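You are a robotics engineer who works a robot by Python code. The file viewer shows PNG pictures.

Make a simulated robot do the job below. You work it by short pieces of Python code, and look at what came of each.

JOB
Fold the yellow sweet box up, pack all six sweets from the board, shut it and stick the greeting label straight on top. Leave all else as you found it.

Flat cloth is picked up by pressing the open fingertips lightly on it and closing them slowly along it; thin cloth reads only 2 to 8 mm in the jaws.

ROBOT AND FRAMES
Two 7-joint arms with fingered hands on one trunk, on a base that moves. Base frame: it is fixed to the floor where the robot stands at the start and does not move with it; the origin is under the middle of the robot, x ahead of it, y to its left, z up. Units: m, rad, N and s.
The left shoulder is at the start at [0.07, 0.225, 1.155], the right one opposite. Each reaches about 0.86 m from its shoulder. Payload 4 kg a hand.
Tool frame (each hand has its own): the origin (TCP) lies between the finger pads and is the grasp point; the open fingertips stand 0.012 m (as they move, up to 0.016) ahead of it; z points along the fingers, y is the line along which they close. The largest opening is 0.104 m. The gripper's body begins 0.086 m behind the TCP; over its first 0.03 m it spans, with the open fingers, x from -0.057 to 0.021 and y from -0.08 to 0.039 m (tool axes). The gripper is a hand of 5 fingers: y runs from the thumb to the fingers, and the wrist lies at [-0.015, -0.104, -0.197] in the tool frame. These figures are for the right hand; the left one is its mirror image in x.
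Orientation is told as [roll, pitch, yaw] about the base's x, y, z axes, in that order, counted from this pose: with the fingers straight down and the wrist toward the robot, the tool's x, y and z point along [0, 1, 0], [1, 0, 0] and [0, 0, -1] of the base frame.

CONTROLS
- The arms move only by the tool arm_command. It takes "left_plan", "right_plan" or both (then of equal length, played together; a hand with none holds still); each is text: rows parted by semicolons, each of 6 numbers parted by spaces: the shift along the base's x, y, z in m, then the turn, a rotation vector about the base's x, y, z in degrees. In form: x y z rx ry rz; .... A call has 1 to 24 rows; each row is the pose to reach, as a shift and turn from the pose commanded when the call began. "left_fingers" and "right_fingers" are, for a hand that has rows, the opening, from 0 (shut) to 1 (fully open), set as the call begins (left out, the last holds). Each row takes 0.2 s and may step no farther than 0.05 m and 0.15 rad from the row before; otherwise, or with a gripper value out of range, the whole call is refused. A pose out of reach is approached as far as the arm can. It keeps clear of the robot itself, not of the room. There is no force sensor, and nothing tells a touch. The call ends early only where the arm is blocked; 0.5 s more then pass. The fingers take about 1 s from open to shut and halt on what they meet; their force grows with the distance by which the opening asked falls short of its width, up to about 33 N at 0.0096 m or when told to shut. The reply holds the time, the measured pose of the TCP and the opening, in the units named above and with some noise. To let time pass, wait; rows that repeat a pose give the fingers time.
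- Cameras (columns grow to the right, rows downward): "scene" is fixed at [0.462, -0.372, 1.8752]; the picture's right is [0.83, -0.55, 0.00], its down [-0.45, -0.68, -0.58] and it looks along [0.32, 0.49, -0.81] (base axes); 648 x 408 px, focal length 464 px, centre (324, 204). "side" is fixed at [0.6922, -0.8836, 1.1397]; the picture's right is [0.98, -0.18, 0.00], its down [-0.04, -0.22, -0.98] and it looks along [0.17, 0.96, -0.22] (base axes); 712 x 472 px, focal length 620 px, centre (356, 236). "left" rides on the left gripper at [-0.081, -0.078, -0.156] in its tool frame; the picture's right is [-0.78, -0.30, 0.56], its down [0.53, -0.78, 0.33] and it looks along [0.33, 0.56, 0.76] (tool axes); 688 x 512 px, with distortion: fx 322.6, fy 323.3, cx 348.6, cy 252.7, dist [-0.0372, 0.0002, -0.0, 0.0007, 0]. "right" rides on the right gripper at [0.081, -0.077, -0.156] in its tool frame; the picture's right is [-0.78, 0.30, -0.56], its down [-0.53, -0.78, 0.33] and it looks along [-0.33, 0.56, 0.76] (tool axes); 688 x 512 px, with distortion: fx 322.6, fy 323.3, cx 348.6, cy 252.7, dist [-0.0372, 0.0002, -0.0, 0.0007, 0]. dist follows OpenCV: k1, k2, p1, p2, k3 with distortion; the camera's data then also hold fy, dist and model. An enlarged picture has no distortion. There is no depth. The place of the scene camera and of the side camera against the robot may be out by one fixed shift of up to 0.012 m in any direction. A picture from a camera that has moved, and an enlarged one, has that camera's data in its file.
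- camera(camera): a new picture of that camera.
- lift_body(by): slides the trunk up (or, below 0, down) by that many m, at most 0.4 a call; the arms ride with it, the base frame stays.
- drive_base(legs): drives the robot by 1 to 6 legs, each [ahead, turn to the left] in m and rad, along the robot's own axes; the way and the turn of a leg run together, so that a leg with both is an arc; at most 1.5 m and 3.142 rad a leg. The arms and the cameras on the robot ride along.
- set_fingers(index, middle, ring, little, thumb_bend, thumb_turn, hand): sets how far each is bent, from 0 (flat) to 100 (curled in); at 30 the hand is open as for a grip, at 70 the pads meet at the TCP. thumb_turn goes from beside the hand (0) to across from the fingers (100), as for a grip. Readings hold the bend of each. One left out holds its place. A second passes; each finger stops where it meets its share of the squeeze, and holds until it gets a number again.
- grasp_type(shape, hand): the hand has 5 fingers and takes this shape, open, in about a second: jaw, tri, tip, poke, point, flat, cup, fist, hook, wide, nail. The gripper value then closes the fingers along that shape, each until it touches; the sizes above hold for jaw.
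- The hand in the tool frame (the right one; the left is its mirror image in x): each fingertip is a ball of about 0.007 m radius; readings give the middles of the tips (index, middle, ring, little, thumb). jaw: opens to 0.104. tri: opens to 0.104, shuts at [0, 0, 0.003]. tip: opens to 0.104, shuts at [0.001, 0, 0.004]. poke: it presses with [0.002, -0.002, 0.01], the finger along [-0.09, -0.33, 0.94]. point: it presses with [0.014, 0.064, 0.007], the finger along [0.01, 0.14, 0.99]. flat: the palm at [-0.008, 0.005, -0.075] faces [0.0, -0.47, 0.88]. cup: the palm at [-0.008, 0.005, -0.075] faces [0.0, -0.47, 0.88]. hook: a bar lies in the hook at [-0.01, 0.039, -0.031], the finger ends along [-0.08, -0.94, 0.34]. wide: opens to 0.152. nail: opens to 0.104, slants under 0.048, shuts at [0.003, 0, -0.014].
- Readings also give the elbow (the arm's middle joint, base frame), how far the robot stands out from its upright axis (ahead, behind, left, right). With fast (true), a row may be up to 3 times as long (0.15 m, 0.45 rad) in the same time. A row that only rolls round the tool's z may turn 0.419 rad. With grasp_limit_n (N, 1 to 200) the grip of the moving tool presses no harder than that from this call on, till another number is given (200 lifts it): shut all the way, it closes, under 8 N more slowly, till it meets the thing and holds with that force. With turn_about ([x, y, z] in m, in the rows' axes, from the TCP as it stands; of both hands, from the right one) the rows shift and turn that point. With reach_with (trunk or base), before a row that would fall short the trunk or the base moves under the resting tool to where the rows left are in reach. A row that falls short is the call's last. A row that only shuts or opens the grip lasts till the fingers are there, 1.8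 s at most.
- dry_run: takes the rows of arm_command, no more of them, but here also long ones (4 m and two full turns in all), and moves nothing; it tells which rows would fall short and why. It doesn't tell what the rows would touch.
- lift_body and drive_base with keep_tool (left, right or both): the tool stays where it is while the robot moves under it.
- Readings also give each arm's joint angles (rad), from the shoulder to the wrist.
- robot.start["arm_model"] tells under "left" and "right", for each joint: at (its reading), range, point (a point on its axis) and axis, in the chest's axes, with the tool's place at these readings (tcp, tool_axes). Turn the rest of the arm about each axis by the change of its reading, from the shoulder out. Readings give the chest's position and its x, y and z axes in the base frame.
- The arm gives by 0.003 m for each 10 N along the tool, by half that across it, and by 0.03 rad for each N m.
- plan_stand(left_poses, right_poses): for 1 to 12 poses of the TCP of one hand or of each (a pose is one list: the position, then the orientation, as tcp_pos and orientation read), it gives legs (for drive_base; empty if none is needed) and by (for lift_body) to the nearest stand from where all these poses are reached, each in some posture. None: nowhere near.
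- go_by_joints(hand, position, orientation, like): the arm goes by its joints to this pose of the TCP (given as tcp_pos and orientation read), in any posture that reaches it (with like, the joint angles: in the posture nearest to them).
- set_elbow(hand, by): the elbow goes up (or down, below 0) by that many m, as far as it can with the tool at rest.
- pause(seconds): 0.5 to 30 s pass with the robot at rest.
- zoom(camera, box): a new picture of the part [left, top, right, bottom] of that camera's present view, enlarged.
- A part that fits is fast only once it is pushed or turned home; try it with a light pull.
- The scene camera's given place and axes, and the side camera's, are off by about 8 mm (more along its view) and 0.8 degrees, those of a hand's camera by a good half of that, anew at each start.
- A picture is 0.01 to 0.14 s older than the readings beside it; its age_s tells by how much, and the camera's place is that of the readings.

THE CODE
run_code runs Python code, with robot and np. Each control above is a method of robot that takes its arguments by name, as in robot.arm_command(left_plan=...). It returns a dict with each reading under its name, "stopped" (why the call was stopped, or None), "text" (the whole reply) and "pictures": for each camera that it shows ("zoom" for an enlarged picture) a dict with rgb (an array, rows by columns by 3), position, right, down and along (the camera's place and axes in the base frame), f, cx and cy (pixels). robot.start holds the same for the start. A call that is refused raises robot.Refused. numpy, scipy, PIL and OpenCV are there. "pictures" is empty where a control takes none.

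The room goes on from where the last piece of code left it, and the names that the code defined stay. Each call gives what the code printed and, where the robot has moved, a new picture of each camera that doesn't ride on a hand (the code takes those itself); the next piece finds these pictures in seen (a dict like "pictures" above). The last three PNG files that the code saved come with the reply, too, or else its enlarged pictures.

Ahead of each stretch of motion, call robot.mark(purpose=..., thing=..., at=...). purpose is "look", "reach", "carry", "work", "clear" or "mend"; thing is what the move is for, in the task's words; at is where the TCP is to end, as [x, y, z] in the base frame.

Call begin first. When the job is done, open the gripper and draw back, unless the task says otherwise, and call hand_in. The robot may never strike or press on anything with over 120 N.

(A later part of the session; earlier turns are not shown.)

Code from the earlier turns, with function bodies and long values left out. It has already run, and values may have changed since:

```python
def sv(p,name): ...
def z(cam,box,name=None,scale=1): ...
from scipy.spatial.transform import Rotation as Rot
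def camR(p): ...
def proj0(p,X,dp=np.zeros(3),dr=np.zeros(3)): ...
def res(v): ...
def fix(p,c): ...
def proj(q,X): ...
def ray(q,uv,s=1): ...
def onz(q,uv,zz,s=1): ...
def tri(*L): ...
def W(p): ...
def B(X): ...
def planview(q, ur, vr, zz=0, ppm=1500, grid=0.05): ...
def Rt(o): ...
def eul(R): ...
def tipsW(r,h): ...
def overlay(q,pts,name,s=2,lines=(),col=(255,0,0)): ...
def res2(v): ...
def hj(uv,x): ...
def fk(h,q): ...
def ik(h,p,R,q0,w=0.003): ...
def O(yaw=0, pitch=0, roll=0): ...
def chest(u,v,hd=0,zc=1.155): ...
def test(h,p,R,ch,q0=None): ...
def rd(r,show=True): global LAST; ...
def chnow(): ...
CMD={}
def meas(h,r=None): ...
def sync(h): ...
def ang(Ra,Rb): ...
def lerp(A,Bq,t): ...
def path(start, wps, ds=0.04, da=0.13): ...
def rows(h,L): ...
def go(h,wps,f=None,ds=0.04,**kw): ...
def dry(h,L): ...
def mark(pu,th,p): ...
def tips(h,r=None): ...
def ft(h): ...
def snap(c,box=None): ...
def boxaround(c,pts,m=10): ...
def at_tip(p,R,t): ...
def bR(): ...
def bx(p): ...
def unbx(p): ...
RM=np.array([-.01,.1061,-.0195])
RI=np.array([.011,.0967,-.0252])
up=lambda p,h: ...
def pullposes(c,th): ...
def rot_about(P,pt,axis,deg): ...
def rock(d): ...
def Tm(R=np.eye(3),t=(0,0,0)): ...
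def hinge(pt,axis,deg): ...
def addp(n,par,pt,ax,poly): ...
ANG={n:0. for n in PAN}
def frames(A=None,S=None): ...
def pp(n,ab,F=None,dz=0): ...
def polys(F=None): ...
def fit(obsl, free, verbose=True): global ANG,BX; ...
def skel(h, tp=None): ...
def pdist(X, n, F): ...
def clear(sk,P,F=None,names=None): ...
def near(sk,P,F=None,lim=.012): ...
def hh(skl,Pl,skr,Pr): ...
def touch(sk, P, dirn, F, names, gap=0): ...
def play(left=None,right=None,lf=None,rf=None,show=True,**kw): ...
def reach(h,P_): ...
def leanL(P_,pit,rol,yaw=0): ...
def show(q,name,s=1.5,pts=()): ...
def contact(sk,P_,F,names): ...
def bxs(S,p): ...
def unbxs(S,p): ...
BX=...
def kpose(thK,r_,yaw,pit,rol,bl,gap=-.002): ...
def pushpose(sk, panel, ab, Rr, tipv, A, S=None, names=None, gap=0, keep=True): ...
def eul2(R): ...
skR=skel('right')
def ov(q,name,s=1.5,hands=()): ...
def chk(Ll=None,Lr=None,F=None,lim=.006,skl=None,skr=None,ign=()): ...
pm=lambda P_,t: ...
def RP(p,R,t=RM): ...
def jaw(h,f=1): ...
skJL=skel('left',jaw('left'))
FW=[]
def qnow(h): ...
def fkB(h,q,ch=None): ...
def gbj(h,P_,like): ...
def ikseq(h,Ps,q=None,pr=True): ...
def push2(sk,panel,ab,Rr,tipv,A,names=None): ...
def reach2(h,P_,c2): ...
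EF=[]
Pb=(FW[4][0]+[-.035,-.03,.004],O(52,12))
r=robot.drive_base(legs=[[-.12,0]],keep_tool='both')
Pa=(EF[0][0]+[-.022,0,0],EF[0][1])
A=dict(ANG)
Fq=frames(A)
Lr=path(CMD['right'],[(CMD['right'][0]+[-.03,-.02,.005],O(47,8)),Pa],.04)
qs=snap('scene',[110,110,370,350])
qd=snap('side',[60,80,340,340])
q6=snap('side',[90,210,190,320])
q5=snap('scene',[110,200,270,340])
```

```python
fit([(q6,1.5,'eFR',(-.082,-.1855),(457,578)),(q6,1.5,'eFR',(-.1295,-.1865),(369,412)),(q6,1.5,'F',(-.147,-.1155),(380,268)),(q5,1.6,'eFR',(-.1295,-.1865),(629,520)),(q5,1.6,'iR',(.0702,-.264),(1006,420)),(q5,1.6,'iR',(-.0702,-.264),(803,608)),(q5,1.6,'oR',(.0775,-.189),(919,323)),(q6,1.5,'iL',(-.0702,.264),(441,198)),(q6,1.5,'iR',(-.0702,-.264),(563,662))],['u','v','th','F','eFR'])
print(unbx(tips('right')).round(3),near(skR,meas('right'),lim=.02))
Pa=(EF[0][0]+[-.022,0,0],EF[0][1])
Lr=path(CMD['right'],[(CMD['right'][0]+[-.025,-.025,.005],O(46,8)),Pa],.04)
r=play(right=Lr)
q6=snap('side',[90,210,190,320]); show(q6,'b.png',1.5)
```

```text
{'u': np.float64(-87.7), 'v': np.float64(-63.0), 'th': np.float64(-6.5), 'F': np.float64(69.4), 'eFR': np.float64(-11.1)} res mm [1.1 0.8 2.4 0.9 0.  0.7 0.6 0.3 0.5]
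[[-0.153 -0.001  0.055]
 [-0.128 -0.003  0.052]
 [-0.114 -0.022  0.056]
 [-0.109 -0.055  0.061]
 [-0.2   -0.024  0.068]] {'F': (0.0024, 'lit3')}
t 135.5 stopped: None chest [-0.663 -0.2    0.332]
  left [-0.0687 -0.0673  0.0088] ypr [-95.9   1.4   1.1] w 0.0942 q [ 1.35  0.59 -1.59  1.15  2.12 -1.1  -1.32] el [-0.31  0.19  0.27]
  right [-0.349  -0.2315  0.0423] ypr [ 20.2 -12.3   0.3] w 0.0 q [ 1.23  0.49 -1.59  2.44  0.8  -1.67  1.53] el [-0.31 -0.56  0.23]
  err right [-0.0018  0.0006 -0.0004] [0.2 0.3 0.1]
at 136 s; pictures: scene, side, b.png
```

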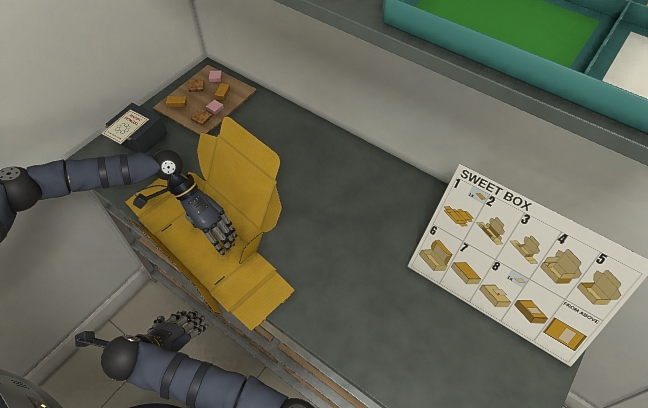

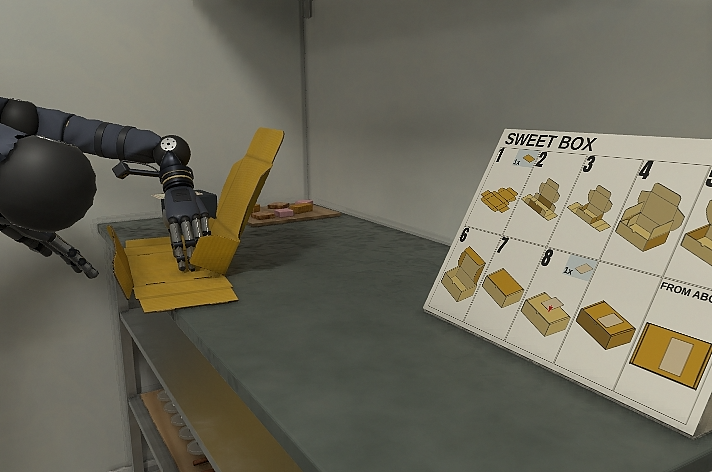

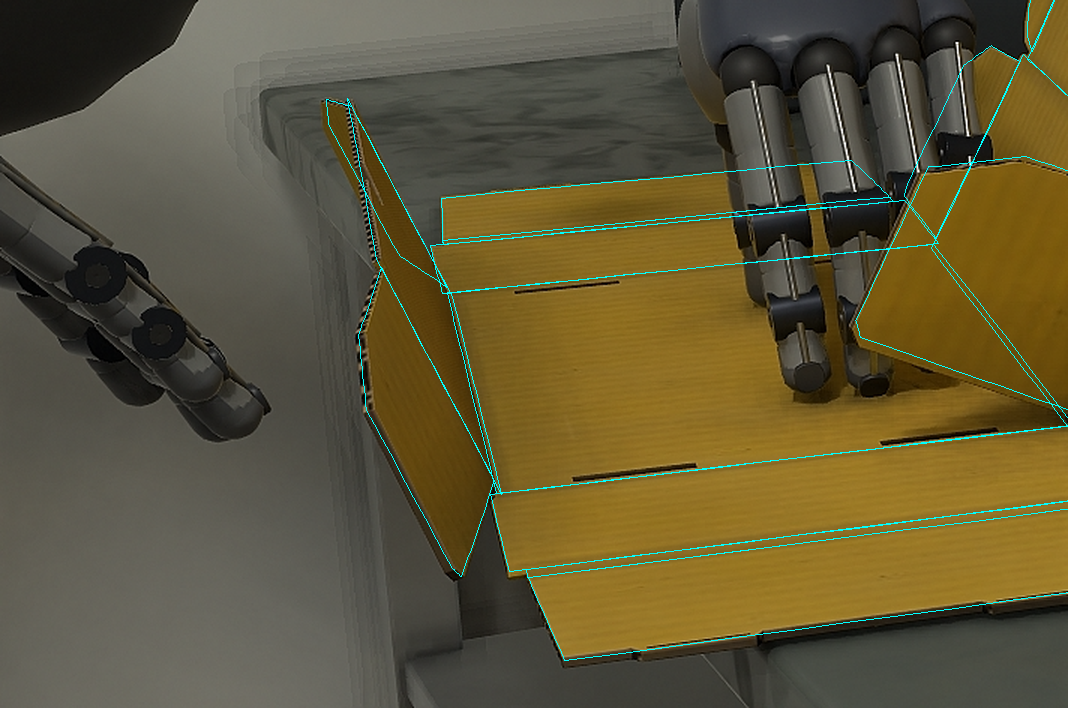

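```python
ANG['F']=70; ANG['K']=61
EF=[]
for e,f_,yaw,pit,tv,ab in [(-10,72,20,-12,RM,(-.124,-.160)),(20,76,22,-16,RM,(-.122,-.163)),(50,78,26,-22,RM,(-.118,-.168)),(80,76,32,-28,RI,(-.116,-.160)),(110,72,38,-34,RI,(-.114,-.163)),(132,68,42,-38,RI,(-.112,-.165)),(153,66,45,-42,RI,(-.112,-.166))]:
    A=dict(ANG); A.update(F=f_,eFR=e); P_,tag,loc,F=push2(skR,'eFR',ab,O(yaw,pit),tv,A)
    EF.append(P_); print(e,tag,loc,near(skR,P_,F,.012),hh(skJL,meas('left'),skR,P_),reach('right',P_))
mark('work','right front ear of the sweet box',EF[-1][0])
r=play(right=path(CMD['right'],EF,.02))
ANG.update(eFR=150,F=67)
qs=snap('scene',[110,110,370,350]); q6=snap('side',[90,210,190,320]); show(qs,'a.png',1.5); show(q6,'b.png',1.3)
```

```text
-10 ring3 [-0.128 -0.183 -0.01 ] {'eFR': (0.0001, 'ring3')} (0.149, 'idx3', 'mid3') 0.28
20 mid2 [-0.14  -0.166 -0.011] {'eFR': (0.0, 'mid2')} (0.13, 'idx2', 'mid3') 0.311
50 mid2 [-0.136 -0.171 -0.011] {'eFR': (0.0001, 'mid2')} (0.107, 'mid2', 'mid3') 0.361
80 idx2 [-0.134 -0.162 -0.011] {'eFR': (0.0001, 'idx2')} (0.081, 'mid1', 'mid2') 0.415
110 idx3 [-0.116 -0.163 -0.01 ] {'eFR': (0.0001, 'idx3')} (0.057, 'mid1', 'mid2') 0.459
132 idx3 [-0.114 -0.165 -0.01 ] {'eFR': (-0.0, 'idx3')} (0.047, 'idx2', 'mid2') 0.484
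153 idx3 [-0.114 -0.166 -0.01 ] {'eFR': (0.0001, 'idx3')} (0.044, 'idx1', 'mid2') 0.501
t 139.7 stopped: None chest [-0.663 -0.2    0.332]
  left [-0.0689 -0.0671  0.0089] ypr [-95.9   1.1   1. ] w 0.0898 q [ 1.35  0.58 -1.59  1.15  2.11 -1.1  -1.32] el [-0.31  0.19  0.27]
  right [-0.2152 -0.1975  0.0911] ypr [ 45.2 -42.3   0.4] w 0.0 q [ 1.45  0.17 -1.48  1.48  1.5  -1.7   0.52] el [-0.26 -0.46  0.3 ]
  err right [-0.0028  0.0012  0.0009] [ 0.   0.4 -0. ]
at 141 s; pictures: scene, side, a.png, b.png
```

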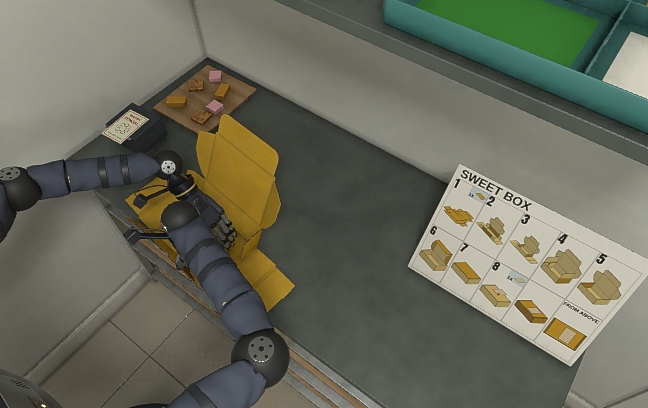

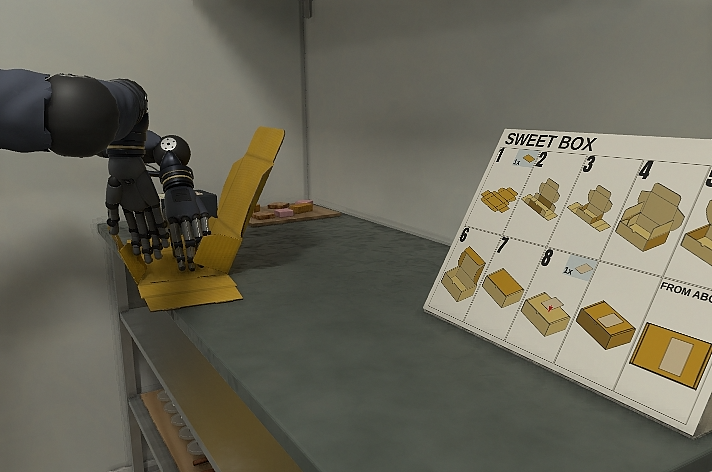

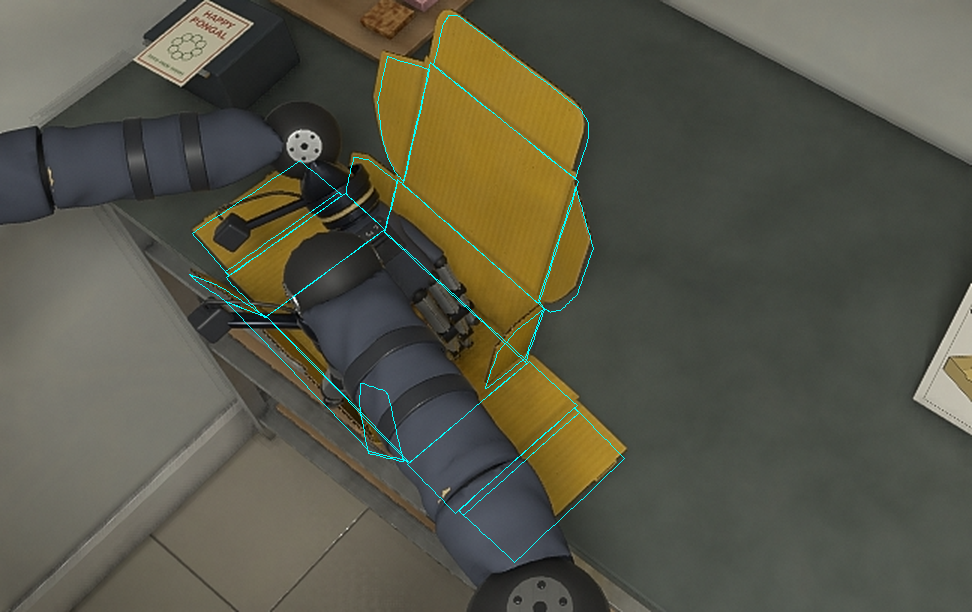

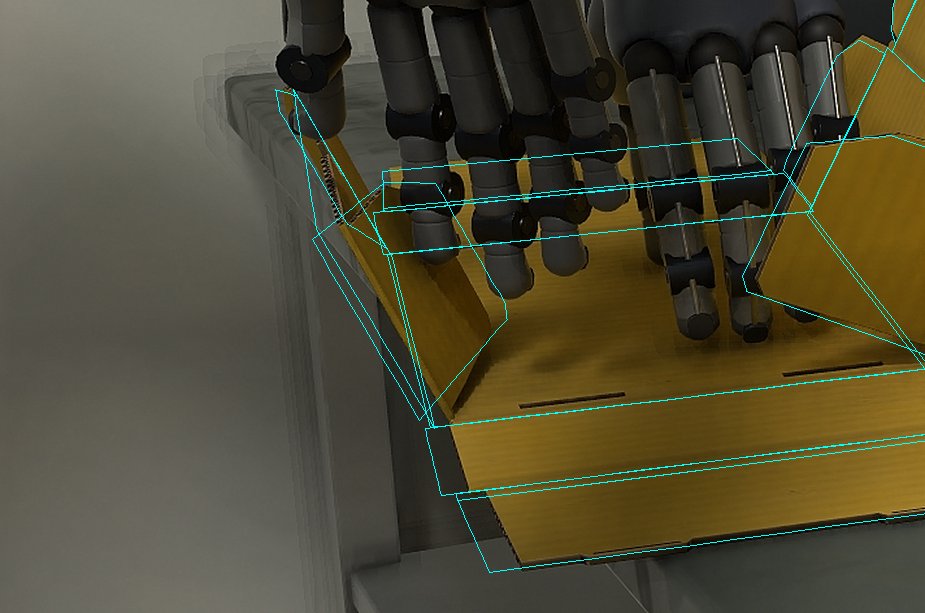

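```python
fit([(q6,1.3,'iR',(-.0702,-.264),(522,567)),(q6,1.3,'oR',(-.0775,-.189),(472,493)),(q6,1.3,'F',(-.147,-.1155),(341,222)),(qs,1.5,'iR',(.0702,-.264),(627,448)),(qs,1.5,'oR',(.0775,-.189),(579,397)),(qs,1.5,'iL',(-.0702,.264),(193,229)),(qs,1.5,'wR',(.267,-.168),(588,238)),(qs,1.5,'wL',(.267,.168),(383,53)),(q6,1.3,'eFR',(-.082,-.1855),(492,335))],['u','v','th','F','K','eFR'])
show(q6,'b.png',1.3)
for b_ in (-.12,-.175,-.22,-.264): print(b_,bx([-.0775 if b_>-.19 else -.072,b_,0]).round(3))
print(unbx(tips('left')).round(3))
```

```text
{'u': np.float64(-81.0), 'v': np.float64(-58.4), 'th': np.float64(-5.9), 'F': np.float64(67.8), 'K': np.float64(62.5), 'eFR': np.float64(162.2)} res mm [1.3 1.8 1.5 0.7 0.9 0.7 3.4 1.6 5. ]
-0.12 [-0.17 -0.17  0.  ]
-0.175 [-0.176 -0.225  0.   ]
-0.22 [-0.175 -0.27   0.   ]
-0.264 [-0.18  -0.314  0.   ]
[[ 0.006 -0.065  0.008]
 [ 0.024 -0.066  0.008]
 [ 0.04  -0.067  0.01 ]
 [ 0.055 -0.066  0.029]
 [ 0.012  0.049  0.007]]
at 141 s; pictures: b.png
```

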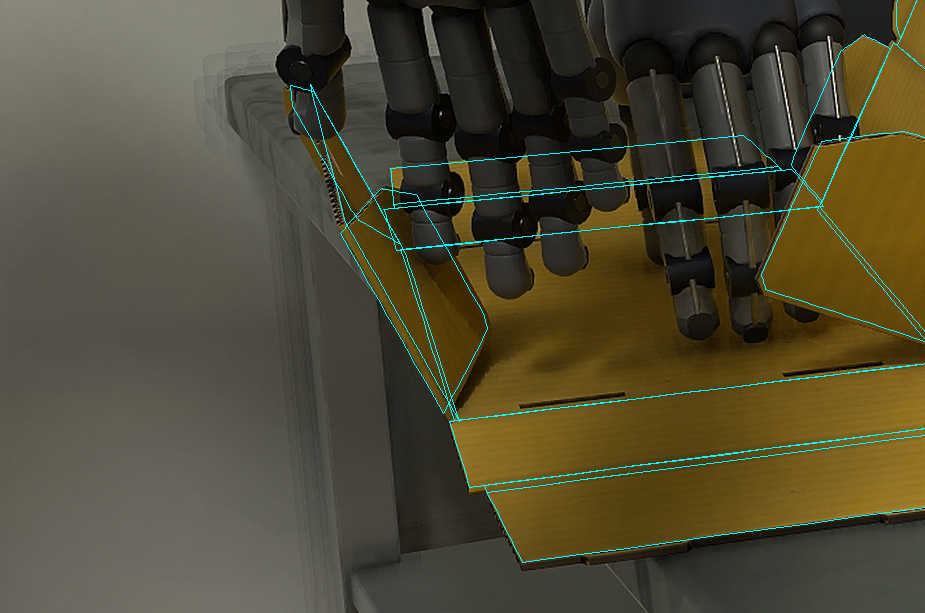

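```python
ANG.update(eFR=78,F=70,K=62)
SW=[]
for ph,yaw,pit,a_ in [(0,40,22,-.067),(15,42,21,-.065),(30,46,18,-.060),(50,52,14,-.056),(70,58,10,-.052),(93,62,6,-.050)]:
    A=dict(ANG); A.update(oR=ph,eFR=max(78,ph),eKR=max(77,ph),F=72)
    P_,tag,loc,F=push2(skR,'oR',(a_,-.176),O(yaw,pit),RM,A,names=['oR','bR','iR'])
    SW.append(P_); print(ph,tag,loc,near(skR,P_,F,.012),hh(skJL,meas('left'),skR,P_),reach('right',P_))
s0=unbx(pm(SW[0],RM)); print(s0)
wp=[(EF[5][0]+[.006,0,.006],EF[5][1],.02),(EF[4][0]+[.006,-.002,.012],EF[4][1],.02),RP([-.035,-.165,.07],O(38,-22)),RP([-.098,-.20,.025],O(40,8)),RP([-.104,-.198,-.022],O(40,20))+(.03,),(SW[0][0]-[0,0,.004],SW[0][1],.025)]
Lr=path(CMD['right'],wp,.04); print(len(Lr),[reach('right',P_) for P_ in Lr]); print([near(skR,P_,lim=.005) for P_ in Lr[4:]])
_=ikseq('right',[w[:2] for w in wp]+SW)
```

```text
0 ring2 [-0.078 -0.219 -0.01 ] {'oR': (0.0017, 'mid2'), 'bR': (0.0032, 'mid2'), 'iR': (0.0001, 'ring2'), 'counter': (0.0008, 'ring3')} (0.123, 'idx3', 'mid3') 0.359
15 mid2 [-0.077 -0.194 -0.01 ] {'oR': (0.0005, 'mid2'), 'bR': (0.0, 'mid2'), 'iR': (0.0003, 'mid2'), 'counter': (-0.0017, 'ring3')} (0.121, 'idx3', 'mid3') 0.345
30 mid2 [-0.077 -0.206 -0.011] {'oR': (0.002, 'mid2'), 'bR': (0.001, 'mid2'), 'iR': (0.0001, 'mid2'), 'counter': (0.0112, 'ring3')} (0.116, 'idx3', 'mid3') 0.339
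50 idx3 [-0.081 -0.178 -0.009] {'oR': (0.0001, 'idx3'), 'bR': (0.0017, 'mid2'), 'iR': (0.002, 'mid2')} (0.106, 'idx3', 'mid3') 0.341
70 idx3 [-0.077 -0.181 -0.01 ] {'oR': (0.0, 'idx3'), 'bR': (0.0032, 'idx3'), 'iR': (0.0052, 'mid2')} (0.091, 'mid1', 'mid3') 0.355
93 mid3 [-0.049 -0.177 -0.01 ] {'eFR': (0.0028, 'mid3'), 'oR': (0.0001, 'mid3'), 'bR': (0.0042, 'idx3'), 'iR': (0.0086, 'idx3')} (0.072, 'mid1', 'ring3') 0.371
[-0.067  -0.176  -0.0272]
14 [0.489, 0.463, 0.423, 0.384, 0.351, 0.322, 0.298, 0.281, 0.273, 0.286, 0.303, 0.324, 0.343, 0.362]
[{}, {}, {}, {}, {}, {}, {}, {}, {}, {'iR': (0.0036, 'ring2'), 'counter': (0.0008, 'ring3')}]
   [ 1.45  0.25 -1.47  1.54  1.46 -1.65  0.54] 0.0 [-0.27 -0.49  0.29] 0.489
   [ 1.44  0.35 -1.45  1.65  1.42 -1.61  0.62] 0.0 [-0.28 -0.52  0.29] 0.463
   [ 1.39  0.61 -1.41  1.98  1.28 -1.48  0.69] 0.0 [-0.32 -0.6   0.28] 0.384
   [ 0.85  1.03 -1.47  2.39  0.35 -0.91  0.89] 0.0001 [-0.45 -0.7   0.21] 0.273
   [ 0.47  1.   -1.37  2.21 -0.23 -0.61  1.11] 0.0001 [-0.5  -0.69  0.16] 0.324
   [ 0.52  0.9  -1.36  2.07 -0.21 -0.56  1.11] 0.0 [-0.48 -0.67  0.14] 0.362
   [ 0.53  0.9  -1.37  2.08 -0.2  -0.56  1.1 ] 0.0 [-0.48 -0.67  0.14] 0.359
   [ 0.64  0.95 -1.41  2.13 -0.06 -0.56  1.04] 0.0 [-0.47 -0.68  0.17] 0.345
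   [ 0.84  0.99 -1.52  2.16  0.19 -0.54  0.9 ] 0.0001 [-0.45 -0.69  0.2 ] 0.339
   [ 1.11  0.98 -1.66  2.15  0.56 -0.52  0.67] 0.0001 [-0.42 -0.69  0.24] 0.341
   [ 1.31  0.92 -1.76  2.09  0.91 -0.53  0.42] 0.0001 [-0.39 -0.68  0.27] 0.355
   [ 1.41  0.83 -1.78  2.03  1.13 -0.6   0.28] 0.0 [-0.36 -0.66  0.29] 0.371
at 141 s; pictures: none, as the robot has not moved
```

```python
SW=[]
for ph,yaw,pit,a_ in [(0,39,23,-.0725),(15,39,22,-.072),(30,44,18,-.063),(50,52,14,-.056),(70,58,10,-.052),(92,62,6,-.050)]:
    A=dict(ANG); A.update(oR=ph,eFR=max(78,ph),eKR=max(77,ph),F=72)
    P_,tag,loc,F=push2(skR,'oR',(a_,-.176),O(yaw,pit),RM,A,names=['oR','bR','iR'])
    SW.append(P_); print(ph,tag,loc,near(skR,P_,F,.012))
wp[-1]=(SW[0][0]-[0,0,.004],SW[0][1],.025)
Lr=path(CMD['right'],wp,.04)
mark('reach','right side wall of the sweet box',SW[0][0])
r=play(right=Lr,left=path(CMD['left'],[(CMD['left'][0]-[0,0,.004],None,.002)]),show=False)
if play.ok:
    mark('work','right side wall of the sweet box',SW[-1][0])
    r=play(right=path(CMD['right'],SW[1:],.014))
ANG.update(oR=90,eFR=90,eKR=90)
qs=snap('scene',[110,110,370,350]); qd=snap('side',[60,80,340,340]); show(qs,'a.png',1.5); show(qd,'b.png',1.5)
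```

```text
0 ring2 [-0.077 -0.212 -0.01 ] {'oR': (0.001, 'mid2'), 'bR': (0.0035, 'mid2'), 'iR': (0.0001, 'ring2'), 'counter': (0.0067, 'ring3')}
15 mid2 [-0.081 -0.189 -0.01 ] {'oR': (0.0001, 'mid2'), 'bR': (0.0023, 'mid2'), 'iR': (0.0042, 'mid2'), 'counter': (0.0065, 'ring3')}
30 mid2 [-0.077 -0.201 -0.01 ] {'oR': (0.0013, 'mid2'), 'bR': (0.0001, 'mid2'), 'iR': (0.0001, 'mid2'), 'counter': (0.0118, 'ring3')}
50 idx3 [-0.081 -0.178 -0.009] {'oR': (0.0001, 'idx3'), 'bR': (0.0017, 'mid2'), 'iR': (0.002, 'mid2')}
70 idx3 [-0.077 -0.181 -0.01 ] {'oR': (0.0, 'idx3'), 'bR': (0.0032, 'idx3'), 'iR': (0.0052, 'mid2')}
92 mid3 [-0.049 -0.177 -0.01 ] {'eFR': (0.003, 'mid3'), 'oR': (0.0001, 'mid3'), 'bR': (0.0041, 'idx3'), 'iR': (0.0084, 'idx3')}
t 147.6 stopped: None chest [-0.663 -0.199  0.33 ]
  left [-0.0677 -0.0673  0.0093] ypr [-96.1   1.4   1.3] w 0.0908 q [ 1.35  0.58 -1.59  1.15  2.12 -1.1  -1.32] el [-0.31  0.19  0.27]
  right [-0.2042 -0.2629  0.0257] ypr [61.7  5.6  0.2] w 0.0961 q [ 1.58  0.8  -1.98  2.04  1.11 -0.49  0.39] el [-0.35 -0.65  0.32]
  err right [-0.0033  0.0002 -0.0006] [-0.2  0.4 -0.2]
at 149 s; pictures: scene, side, a.png, b.png
```

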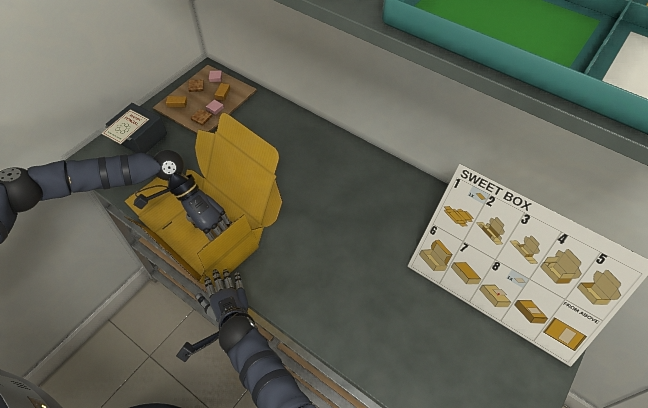

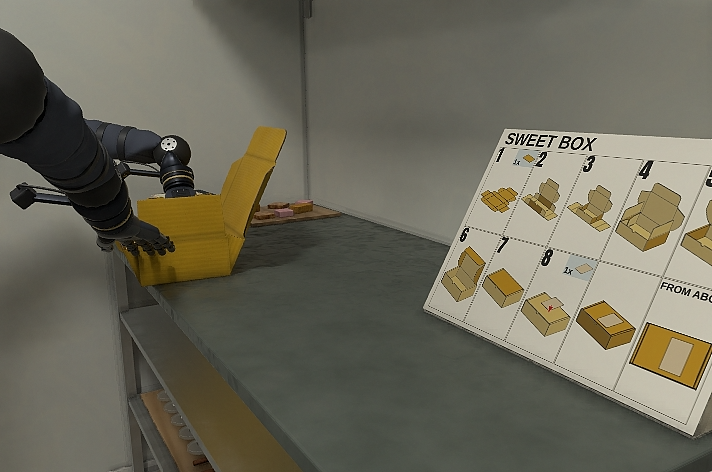

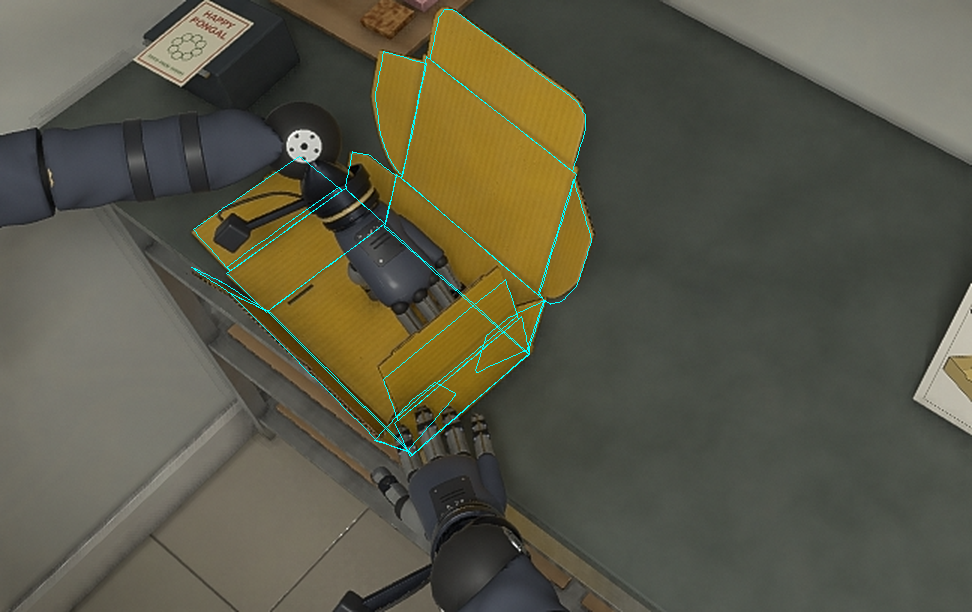

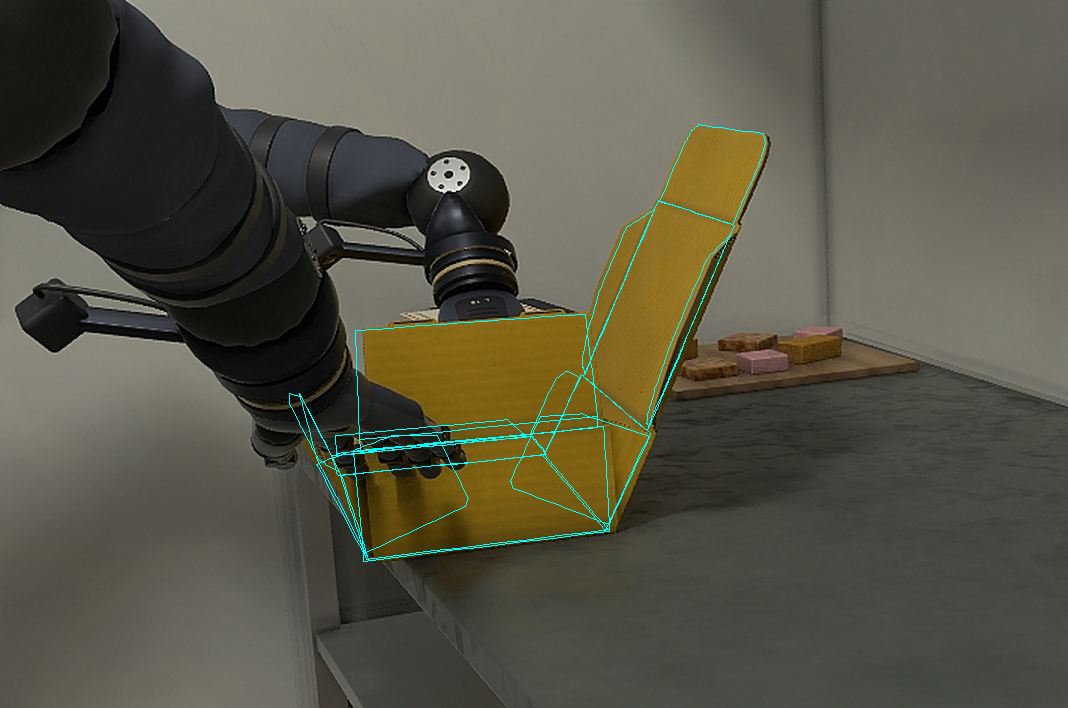

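```python
from scipy.optimize import minimize
def jaw2(h,ff,ft_):
    t=jaw(h,ff); t[4]=jaw(h,ft_)[4]; return t
def sub(sk,pred):
    m=np.array([pred(t) for t in sk[2]]); return sk[0][m],sk[1][m],[t for t in sk[2] if pred(t)]
def Rzy(zv,yv):
    zv=np.array(zv,float); zv/=np.linalg.norm(zv); yv=np.array(yv,float); yv-=zv*(yv@zv); yv/=np.linalg.norm(yv); return np.c_[np.cross(yv,zv),yv,zv]
S0={'c':np.zeros(3),'th':0,'tilt':0}
FT=1.0
fgrid=np.linspace(-.1,1.2,27); SKG=[skel('left',jaw2('left',f,FT)) for f in fgrid]
def cost(x,pr=False):
    R=Rot.from_rotvec(x[:3]).as_matrix()@Rini; th=np.array([x[3],x[4],.0068]); p=th-R@jaw('left',FT)[4]; c=0
    for K,i in ((76,0),(90,1)):
        A=dict(ANG); A.update(K=K,eKL=0,F=80); F=frames(A,S0); n=F['K'][:3,2]; o=F['K'][:3,3]
        # bend so that the index touches the wall's back
        fs=np.linspace(-.1,1.2,14); d=np.array([(p+R@jaw('left',f)[0]-o)@n+.0095 for f in fs]); f=np.interp(0,d[::-1],fs[::-1]) if d[0]>d[-1] else 0
        c+=100*max(0,-f+.0)**2+100*max(0,f-.85)**2
        tp=jaw2('left',f,FT); loc=(p+R@tp[0]-o)@F['K'][:3,:3]; t=loc[0]-.076
        c+=(max(0,loc[1]-.103)/.003)**2+(max(0,.047-t)/.006)**2+(max(0,t-.06)/.004)**2
        sk=SKG[int(np.clip(round((f+.1)/.05),0,26))]
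        cl=clear(sk,(p,R),F,['wL','lid','F','eFL','oL','iL']); X=p+sk[0]@R.T
        for k,v in cl.items(): c+=(max(0,.008-v[0])/.003)**2
        hm=(X[:,2]-sk[1]+.0035)[[not t_.startswith('th') for t_ in sk[2]]].min(); c+=(max(0,.012-hm)/.003)**2
        ce=clear(sk,(p,R),F,['eKL'])['eKL']
        if pr: print(K,'f',round(f,2),'idx t,b',round(t,3),round(loc[1],3),cl,ce,'low',round(hm,3),clear(sk,(p,R),F,['K']))
    wr=p+R@[.015,-.104,-.197]; c+=(max(0,.095-wr[2])/.01)**2+(max(0,x[4]-.105)/.003)**2+(max(0,-.03-x[3])/.01)**2
    if pr: print('thumb',th.round(3),'wrist',wr.round(3),'z',R[:,2].round(2),'y',R[:,1].round(2)); return p,R
    return c
res=[]
for zv,yv in [((.25,-.82,-.5),(.9,0,.44)),((.1,-.7,-.7),(.9,-.2,.35)),((0,-.8,-.6),(.9,-.25,.35))]:
    Rini=Rzy(zv,yv); s=minimize(lambda x:cost(x*[1,1,1,.05,.05]),[0,0,0,0,1.8],method='Nelder-Mead',options=dict(maxfev=500,initial_simplex=np.array([0,0,0,0,1.8])+np.r_[np.zeros((1,5)),np.eye(5)*.2]))
    print(round(s.fun,2)); res.append(cost(s.x*[1,1,1,.05,.05],True))
```

```text
1.72
76 f 0.77 idx t,b 0.051 0.104 {'wL': (0.009, 'idx2'), 'lid': (0.0076, 'idx2'), 'F': (0.0632, 'th2'), 'eFL': (0.0214, 'wrist'), 'oL': (0.0115, 'th2'), 'iL': (0.0316, 'lit1')} (-0.0092, 'mid1') low 0.016 {'K': (-0.0088, 'idx3')}
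90 f 0.52 idx t,b 0.042 0.101 {'wL': (0.0056, 'idx1'), 'lid': (0.0091, 'idx2'), 'F': (0.0632, 'th2'), 'eFL': (0.0214, 'wrist'), 'oL': (0.0099, 'lit3'), 'iL': (0.0301, 'lit1')} (-0.0096, 'lit1') low 0.011 {'K': (-0.0083, 'idx2')}
thumb [-0.004  0.097  0.007] wrist [-0.106  0.251  0.093] z [ 0.32 -0.76 -0.57] y [0.93 0.14 0.34]
2.04
76 f 0.72 idx t,b 0.05 0.104 {'wL': (0.0089, 'idx2'), 'lid': (0.0079, 'idx2'), 'F': (0.0657, 'th2'), 'eFL': (0.023, 'wrist'), 'oL': (0.0108, 'th2'), 'iL': (0.0317, 'lit1')} (-0.0103, 'ring1') low 0.016 {'K': (-0.0086, 'idx3')}
90 f 0.47 idx t,b 0.042 0.102 {'wL': (0.0054, 'idx1'), 'lid': (0.0096, 'idx2'), 'F': (0.0657, 'th2'), 'eFL': (0.023, 'wrist'), 'oL': (0.0098, 'lit3'), 'iL': (0.0301, 'lit1')} (-0.01, 'ring1') low 0.011 {'K': (-0.008, 'idx2')}
thumb [-0.002  0.098  0.007] wrist [-0.104  0.253  0.093] z [ 0.32 -0.76 -0.56] y [0.93 0.13 0.35]
1.33
76 f 0.87 idx t,b 0.051 0.104 {'wL': (0.0093, 'idx2'), 'lid': (0.0075, 'idx2'), 'F': (0.0582, 'th2'), 'eFL': (0.0202, 'wrist'), 'oL': (0.012, 'th2'), 'iL': (0.0306, 'lit1')} (-0.0094, 'ring1') low 0.017 {'K': (-0.0089, 'idx3')}
90 f 0.61 idx t,b 0.042 0.101 {'wL': (0.0064, 'idx1'), 'lid': (0.009, 'idx2'), 'F': (0.0582, 'th2'), 'eFL': (0.0202, 'wrist'), 'oL': (0.0098, 'lit3'), 'iL': (0.0294, 'lit1')} (-0.0095, 'lit2') low 0.011 {'K': (-0.0085, 'idx2')}
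thumb [-0.009  0.096  0.007] wrist [-0.108  0.252  0.093] z [ 0.3  -0.77 -0.56] y [0.94 0.13 0.33]
at 149 s; pictures: none, as the robot has not moved
```

```python
fgrid=np.linspace(0,1.2,25); SKG=[skel('left',jaw2('left',f,FT)) for f in fgrid]
def skf(f):
    return SKG[int(np.clip(round(f/.05),0,24))]
def cost(x,pr=False):
    R=Rot.from_rotvec(x[:3]).as_matrix()@Rini; th=np.array([x[3],x[4],.0068]); p=th-R@jaw('left',FT)[4]; c=0
    for K in (76,90):
        F=FK_[K]; n=F['K'][:3,2]; o=F['K'][:3,3]
        # widest-to-narrowest: first bend at which a finger touches the wall from behind
        prev=None; f=None
        for j in range(24,-1,-2):
            sk=SKG[j]; X=p+sk[0]@R.T; d=(pdist(X,'K',F)-sk[1])[FM[j]].min()
            if d<0:
                f=fgrid[j]+(.1*(-d)/(prev-d) if prev is not None else .1); break
            prev=d
        if f is None: f=0; c+=50
        c+=200*max(0,f-.9)**2
        tp=jaw2('left',f,FT); loc=(p+R@tp[0]-o)@F['K'][:3,:3]; t=loc[0]-.076; gap=-loc[2]-.010
        c+=(max(0,loc[1]-.102)/.003)**2+(max(0,.045-t)/.006)**2+(max(0,t-.06)/.004)**2+(max(0,gap-.002)/.002)**2+(max(0,-gap)/.001)**2
        sk=skf(f); cl=clear(sk,(p,R),F,['wL','lid','F','eFL','oL','iL']); X=p+sk[0]@R.T
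        for k,v in cl.items(): c+=(max(0,.007-v[0])/.003)**2
        hm=(X[:,2]-sk[1]+.0035)[[not t_.startswith('th') for t_ in sk[2]]].min(); c+=(max(0,.01-hm)/.003)**2
        if pr: print(K,'f',round(f,2),'idx t,b,gap',round(t,3),round(loc[1],3),round(gap,4),cl,clear(sk,(p,R),F,['eKL','K']),'low',round(hm,3))
    wr=p+R@[.015,-.104,-.197]; c+=(max(0,.085-wr[2])/.01)**2+(max(0,x[4]-.108)/.003)**2+(max(0,-.03-x[3])/.01)**2
    if pr: print('thumb',th.round(3),'wrist',wr.round(3),'z',R[:,2].round(2),'y',R[:,1].round(2)); return p,R
    return c
FK_={K:frames({**ANG,'K':K,'eKL':0,'F':80},S0) for K in (76,90)}
FM=[np.array([t[:2] in('id','mi','ri','li') for t in sk[2]]) for sk in SKG]
res=[]
for zv,yv,a0 in [((.1,-.75,-.65),(.92,-.15,.33),0),((0,-.8,-.6),(.9,-.25,.35),.3),((.15,-.85,-.5),(.92,0,.35),.2)]:
    Rini=Rzy(zv,yv); x0=np.array([0,0,0,a0,2.05]); s=minimize(lambda x:cost(x*[1,1,1,.05,.05]),x0,method='Nelder-Mead',options=dict(maxfev=400,initial_simplex=x0+np.r_[np.zeros((1,5)),np.eye(5)*.15]))
    print(round(s.fun,2)); res.append(cost(s.x*[1,1,1,.05,.05],True))
```

```text
17.04
76 f 0.57 idx t,b,gap 0.053 0.107 0.0082 {'wL': (0.0053, 'idx2'), 'lid': (0.0096, 'idx2'), 'F': (0.0834, 'th2'), 'eFL': (0.041, 'wrist'), 'oL': (0.0057, 'th2'), 'iL': (0.0257, 'wrist')} {'eKL': (-0.0094, 'idx2'), 'K': (-0.0006, 'idx2')} low 0.013
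90 f 0.19 idx t,b,gap 0.04 0.106 0.0019 {'wL': (0.0076, 'idx1'), 'lid': (0.0153, 'idx2'), 'F': (0.0834, 'th2'), 'eFL': (0.041, 'wrist'), 'oL': (0.0057, 'th2'), 'iL': (0.0257, 'wrist')} {'eKL': (-0.0058, 'idx1'), 'K': (0.0005, 'idx2')} low 0.007
thumb [0.016 0.104 0.007] wrist [-0.079  0.272  0.075] z [ 0.29 -0.82 -0.49] y [0.92 0.1  0.38]
16.7
76 f 0.47 idx t,b,gap 0.052 0.106 0.0075 {'wL': (0.0045, 'idx1'), 'lid': (0.0094, 'idx2'), 'F': (0.0876, 'th2'), 'eFL': (0.0472, 'wrist'), 'oL': (0.0043, 'th2'), 'iL': (0.0252, 'wrist')} {'eKL': (-0.0092, 'idx2'), 'K': (-0.0008, 'idx2')} low 0.013
90 f 0.08 idx t,b,gap 0.04 0.106 0.0004 {'wL': (0.008, 'idx1'), 'lid': (0.0157, 'idx2'), 'F': (0.0876, 'th2'), 'eFL': (0.0472, 'wrist'), 'oL': (0.0043, 'th2'), 'iL': (0.0252, 'wrist')} {'eKL': (-0.0029, 'idx1'), 'K': (0.0007, 'idx3')} low 0.007
thumb [0.021 0.107 0.007] wrist [-0.071  0.277  0.074] z [ 0.28 -0.83 -0.48] y [0.91 0.07 0.4 ]
17.85
76 f 0.6 idx t,b,gap 0.053 0.105 0.0082 {'wL': (0.0059, 'idx2'), 'lid': (0.0097, 'idx2'), 'F': (0.0815, 'th2'), 'eFL': (0.0461, 'wrist'), 'oL': (0.0055, 'th2'), 'iL': (0.0204, 'wrist')} {'eKL': (-0.0094, 'idx2'), 'K': (0.0001, 'idx2')} low 0.012
90 f 0.23 idx t,b,gap 0.04 0.104 0.0023 {'wL': (0.0093, 'idx1'), 'lid': (0.0157, 'idx2'), 'F': (0.0815, 'th2'), 'eFL': (0.0461, 'wrist'), 'oL': (0.0055, 'th2'), 'iL': (0.0204, 'wrist')} {'eKL': (-0.0057, 'idx1'), 'K': (0.0008, 'idx2')} low 0.005
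thumb [0.014 0.104 0.007] wrist [-0.074  0.278  0.069] z [ 0.26 -0.85 -0.45] y [0.93 0.09 0.37]
at 149 s; pictures: none, as the robot has not moved
```

```python
fit([(qs,1.5,'iR',(.0702,-.264),(499,268)),(qs,1.5,'iR',(-.0702,-.264),(379,364)),(qd,1.5,'iR',(-.0702,-.264),(364,330)),(qs,1.5,'iL',(-.0702,.264),(193,231)),(qs,1.5,'wR',(.267,-.168),(593,236)),(qs,1.5,'wL',(.267,.168),(382,52)),(qd,1.5,'oR',(.0775,-.118),(612,531)),(qd,1.5,'oR',(-.0775,-.118),(370,561))],['u','v','th','K','oR'])
thb=BX['th']
def Ob(y,p=0,r=0): return O(y+BX['th'],p,r)
def RP(p,R,t=(0,0,0)): return (at_tip(bx(p),R,np.array(t,float)),R)
fL=.7; tL=jaw('left',fL); skL7=skel('left',tL)
skJR=skel('right',jaw('right',.85))
PRh=RP([-.02,-.035,.0065+.004+.002],Ob(90))
Arel=dict(ANG); Arel.update(oR=43,eFR=78,eKR=77); Frel=frames(Arel)
print('R hold',reach('right',PRh),near(skJR,PRh,Frel,.02))
EL=[]
for e,yaw,pit,ti,ab in [(0,-8,8,0,(.118,.172)),(25,-15,8,0,(.116,.170)),(50,-25,10,0,(.114,.168)),(75,-38,12,0,(.112,.166)),(100,-50,15,1,(.112,.166)),(125,-58,18,1,(.112,.166)),(152,-62,20,1,(.112,.166))]:
    A=dict(Arel); A.update(eKL=e,K=64); P_,tag,loc,F=push2(skL7,'eKL',ab,Ob(yaw,pit),tL[ti],A)
    EL.append(P_); print(e,tag,loc,near(skL7,P_,F,.015),hh(skL7,P_,skJR,PRh),reach('left',P_))
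_=ikseq('left',EL)
```

```text
{'u': np.float64(-78.2), 'v': np.float64(-59.1), 'th': np.float64(-5.1), 'K': np.float64(62.5), 'oR': np.float64(95.8)} res mm [0.9 3.1 2.1 0.3 0.5 1.6 3.1 1.1]
R hold 0.562 {'base': (-0.0005, 'mid3'), 'counter': (0.003, 'mid3')}
0 idx2 [ 0.145  0.171 -0.009] {'eKL': (0.0001, 'idx2'), 'oL': (0.0027, 'th2'), 'bL': (0.0027, 'th2'), 'iL': (0.0041, 'th2'), 'wL': (0.0148, 'idx1'), 'counter': (0.0062, 'th2')} (0.106, 'cam', 'palm') 0.523
25 idx2 [ 0.139  0.179 -0.01 ] {'eKL': (0.0, 'idx2'), 'iL': (0.0145, 'th2')} (0.141, 'cam', 'palm') 0.509
50 idx2 [ 0.136  0.187 -0.009] {'eKL': (0.0001, 'idx2')} (0.14, 'idx2', 'ring1') 0.499
75 idx2 [ 0.13   0.185 -0.011] {'eKL': (0.0001, 'idx2')} (0.11, 'idx3', 'ring2') 0.505
100 idx3 [ 0.107  0.18  -0.01 ] {'eKL': (0.0001, 'idx3')} (0.08, 'idx3', 'mid1') 0.514
125 mid2 [ 0.128  0.173 -0.011] {'eKL': (0.0, 'mid2')} (0.054, 'idx3', 'ring2') 0.534
152 ring3 [ 0.122  0.153 -0.01 ] {'eKL': (0.0001, 'ring3'), 'oL': (0.0109, 'th2'), 'counter': (0.0144, 'th2')} (0.044, 'idx3', 'lit2') 0.551
   [ 1.15  0.91 -1.31  1.36  1.11 -0.69  0.32] 0.0003 [-0.39  0.27  0.25] 0.523
   [ 1.14  1.01 -1.29  1.43  1.29 -0.67  0.1 ] 0.0 [-0.41  0.29  0.25] 0.509
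   [ 1.09  1.08 -1.23  1.49  1.52 -0.66 -0.23] 0.0001 [-0.43  0.31  0.26] 0.499
   [ 1.03  1.06 -1.13  1.46  1.78 -0.74 -0.62] 0.0001 [-0.44  0.3   0.25] 0.505
   [ 0.97  1.03 -1.05  1.41  1.97 -0.85 -0.93] 0.0 [-0.43  0.3   0.23] 0.514
   [ 0.96  0.93 -1.01  1.3   2.05 -0.95 -1.12] 0.0 [-0.41  0.28  0.22] 0.534
   [ 0.97  0.85 -0.99  1.2   2.09 -1.02 -1.22] 0.0 [-0.4   0.26  0.21] 0.551
at 149 s; pictures: none, as the robot has not moved
```

```python
def earpinch(K,s=.050,t=.040,tilt90=22,e=90,side=1):
    A=dict(ANG); n='eKL' if side>0 else 'eKR'; A.update(K=K); A[n]=e; F=frames(A)
    p=pp(n,(.076+t,side*(.1145+s)),F,-.0015)
    R=bR()@Rot.from_rotvec([0,-np.radians(tilt90-(90-K)),0]).as_matrix()@O(-90*side-(90-e)*side*-1)
    return (p,R),F
skL0=skel('left',jaw('left',.03))
for K in (62,76,85,92):
    P_,F=earpinch(K); print(K,unbx(P_[0]).round(3),P_[1][:,2].round(2),reach('left',P_),near(skL0,P_,F,.02),near(skL7,P_,F,.015))
_=ikseq('left',[earpinch(K)[0] for K in (62,76,92)])
# ear sweep, final
EL=[]
for e,yaw,pit,ti,ab in [(0,-8,6,0,(.121,.173)),(25,-15,8,0,(.118,.170)),(50,-25,10,0,(.116,.167)),(75,-38,12,0,(.114,.164)),(100,-50,15,1,(.114,.165)),(125,-58,17,1,(.114,.168)),(153,-62,18,1,(.114,.172))]:
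    A=dict(Arel); A.update(eKL=e,K=64); P_,tag,loc,F=push2(skL7,'eKL',ab,Ob(yaw,pit),tL[ti],A)
    EL.append(P_); print(e,tag,loc,near(skL7,P_,F,.012),hh(skL7,P_,skJR,PRh))
# transits
Lr1=path(CMD['right'],[SW[4]+(.02,),RP([-.10,-.175,.065],Ob(68,6),RM)+(.03,),RP([-.105,-.16,.135],Ob(78,3),RM)],.04)
print([reach('right',P_) for P_ in Lr1]); print([near(skR,P_,Frel,.006) for P_ in Lr1])
Pst=(EL[0][0]+bR()@[.010,.0,0],EL[0][1]); Pst2=(Pst[0]+bR()@[.004,.022,.055],Pst[1])
Lm=RP([.005,.03,.105],Ob(-75,0)); Lm2=RP([.04,.165,.11],Ob(-28,4))
Ll1=path(meas('left'),[(meas('left')[0]+[0,.003,.04],CMD['left'][1]),Lm,Lm2,Pst2,Pst],.04)
print([near(skJL if i<3 else skL7,P_,Frel,.006) for i,P_ in enumerate(Ll1)],[reach('left',P_) for P_ in Ll1])
```

```text
62 [0.051 0.114 0.057] [-0.1   0.01 -0.99] 0.637 {'K': (0.0069, 'lit3'), 'lid': (0.0075, 'lit3'), 'eKL': (0.0001, 'mid3'), 'wL': (0.0088, 'lit3')} {'K': (0.007, 'lit3'), 'lid': (0.0072, 'lit3')}
76 [0.037 0.114 0.049] [ 0.14 -0.01 -0.99] 0.58 {'K': (0.0069, 'lit3'), 'lid': (0.0075, 'lit3'), 'eKL': (0.0001, 'mid3'), 'wL': (0.0088, 'lit3')} {'K': (0.007, 'lit3'), 'lid': (0.0072, 'lit3')}
85 [0.03  0.114 0.043] [ 0.29 -0.03 -0.96] 0.546 {'K': (0.0069, 'lit3'), 'lid': (0.0075, 'lit3'), 'eKL': (0.0001, 'mid3'), 'wL': (0.0088, 'lit3')} {'K': (0.007, 'lit3'), 'lid': (0.0072, 'lit3')}
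92 [0.025 0.114 0.037] [ 0.41 -0.04 -0.91] 0.522 {'K': (0.0069, 'lit3'), 'lid': (0.0075, 'lit3'), 'eKL': (0.0001, 'mid3'), 'wL': (0.0088, 'lit3')} {'K': (0.007, 'lit3'), 'lid': (0.0072, 'lit3')}
   [ 1.44  0.38 -1.55  0.37  2.18 -1.61 -1.66] 0.0004 [-0.28  0.13  0.29] 0.637
   [ 1.39  0.72 -1.51  1.01  2.13 -1.24 -1.56] 0.0001 [-0.33  0.23  0.28] 0.58
   [ 1.29  0.93 -1.47  1.36  2.05 -0.9  -1.62] 0.0001 [-0.39  0.28  0.27] 0.522
0 idx2 [ 0.145  0.172 -0.008] {'eKL': (0.0001, 'idx2'), 'oL': (0.0108, 'th2'), 'bL': (0.0107, 'th2'), 'iL': (0.0112, 'th2')} (0.112, 'cam', 'palm')
25 idx2 [ 0.141  0.179 -0.009] {'eKL': (0.0001, 'idx2')} (0.142, 'cam', 'palm')
50 idx2 [ 0.135  0.183 -0.011] {'eKL': (0.0, 'idx2')} (0.14, 'idx2', 'ring1')
75 idx2 [ 0.132  0.183 -0.011] {'eKL': (0.0001, 'idx2')} (0.11, 'idx3', 'ring2')
100 idx3 [ 0.109  0.179 -0.01 ] {'eKL': (0.0001, 'idx3')} (0.08, 'idx3', 'ring2')
125 mid2 [ 0.13   0.175 -0.011] {'eKL': (0.0, 'mid2')} (0.053, 'idx3', 'ring2')
153 ring3 [ 0.124  0.16  -0.01 ] {'eKL': (0.0, 'ring3')} (0.039, 'idx3', 'lit2')
[0.363, 0.355, 0.338, 0.322, 0.328, 0.339]
[{'eFR': (0.0034, 'mid3'), 'bR': (0.0049, 'lit3'), 'iR': (-0.0104, 'lit1')}, {'oR': (-0.0002, 'ring3'), 'bR': (-0.0002, 'ring3'), 'iR': (-0.0093, 'ring1')}, {'oR': (0.0057, 'mid3'), 'bR': (0.0009, 'ring3'), 'iR': (-0.0037, 'ring3')}, {'iR': (0.0008, 'ring3')}, {}, {}]
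[{}, {}, {}, {}, {}, {}, {}, {}, {}, {}, {}, {}, {}, {}, {}, {}, {}] [0.559, 0.557, 0.545, 0.533, 0.522, 0.518, 0.514, 0.51, 0.508, 0.505, 0.504, 0.504, 0.513, 0.523, 0.534, 0.532, 0.532]
at 149 s; pictures: none, as the robot has not moved
```

```python
Ll1=[CMD['left']]*3+path(CMD['left'],[(meas('left')[0]+[0,.003,.03],CMD['left'][1]),Lm],.045)
mark('reach','base and left back ear of the sweet box',PRh[0])
r=play(left=Ll1,right=Lr1,show=False)
if play.ok:
    rd(robot.grasp_type(shape='jaw',hand='right'),False)
    Ll2=path(CMD['left'],[Lm2,Pst2,Pst+(.02,)],.04)
    Lr2=path(CMD['right'],[(PRh[0]+[-.01,-.02,.095],PRh[1]),(PRh[0]+[0,0,.025],PRh[1]),(PRh[0]-[0,0,.013],PRh[1],.013)],.04)
    print(len(Ll2),len(Lr2),min(hh(skL7,Ll2[min(i,len(Ll2)-1)],skJR,Lr2[min(i,len(Lr2)-1)]) for i in range(16)),[near(skJR,P_,Frel,.006) for P_ in Lr2[:-2]])
    r=play(left=Ll2,right=Lr2,lf=.7,rf=.85)
    ANG.update(oR=43,eFR=78,eKR=77)
    print(unbx(tips('left')).round(3),unbx(tips('right')).round(4)); ft('left'); ft('right')
    qs=snap('scene',[110,110,370,350]); q=snap('left'); show(qs,'a.png',1.5); show(q,'b.png',1.3)
```

```text
13 11 (0.116, 'idx1', 'ring1') [{}, {}, {}, {}, {}, {}, {}, {}, {}]
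t 156.8 stopped: None chest [-0.665 -0.2    0.33 ]
  left [0.0267 0.117  0.0431] ypr [-13.1   7.6   1. ] w 0.072 q [ 1.56  0.89 -1.89  1.35  1.29 -0.51  0.46] el [-0.37  0.27  0.32]
  right [-0.1029 -0.09    0.0089] ypr [84.7  0.8 -0.2] w 0.0915 q [ 1.47  0.11 -1.83  1.14  2.   -0.72 -0.67] el [-0.27 -0.44  0.29]
  err left [ 0.0004 -0.0003  0.0144] [ 0.6 -1.7  0.1]
  err right [-0.0016  0.0022  0.0094] [ 0.8 -0.3 -0.2]
[[0.131 0.173 0.045]
 [0.133 0.189 0.045]
 [0.136 0.207 0.049]
 [0.138 0.22  0.063]
 [0.045 0.19  0.035]] [[-0.0282  0.0166  0.0045]
 [-0.0126  0.0164  0.0065]
 [ 0.007   0.02    0.0098]
 [ 0.0202  0.0141  0.0246]
 [-0.0214 -0.0839  0.004 ]]
left jaw [42.0, 42.0, 42.0, 42.0, 43.0, 99.0] [[-0.0055, 0.0429, 0.0036], [0.0108, 0.0434, 0.0037], [0.0287, 0.0438, 0.0001], [0.0421, 0.046, -0.0134], [-0.0005, -0.0444, 0.0026]]
right jaw [37.0, 37.0, 36.0, 39.0, 33.0, 98.0] [[0.0066, 0.0495, 0.005], [-0.009, 0.0493, 0.0031], [-0.0286, 0.053, -0.0001], [-0.0419, 0.0474, -0.0149], [-0.0005, -0.051, 0.0042]]
at 157 s; pictures: scene, side, a.png, b.png
```

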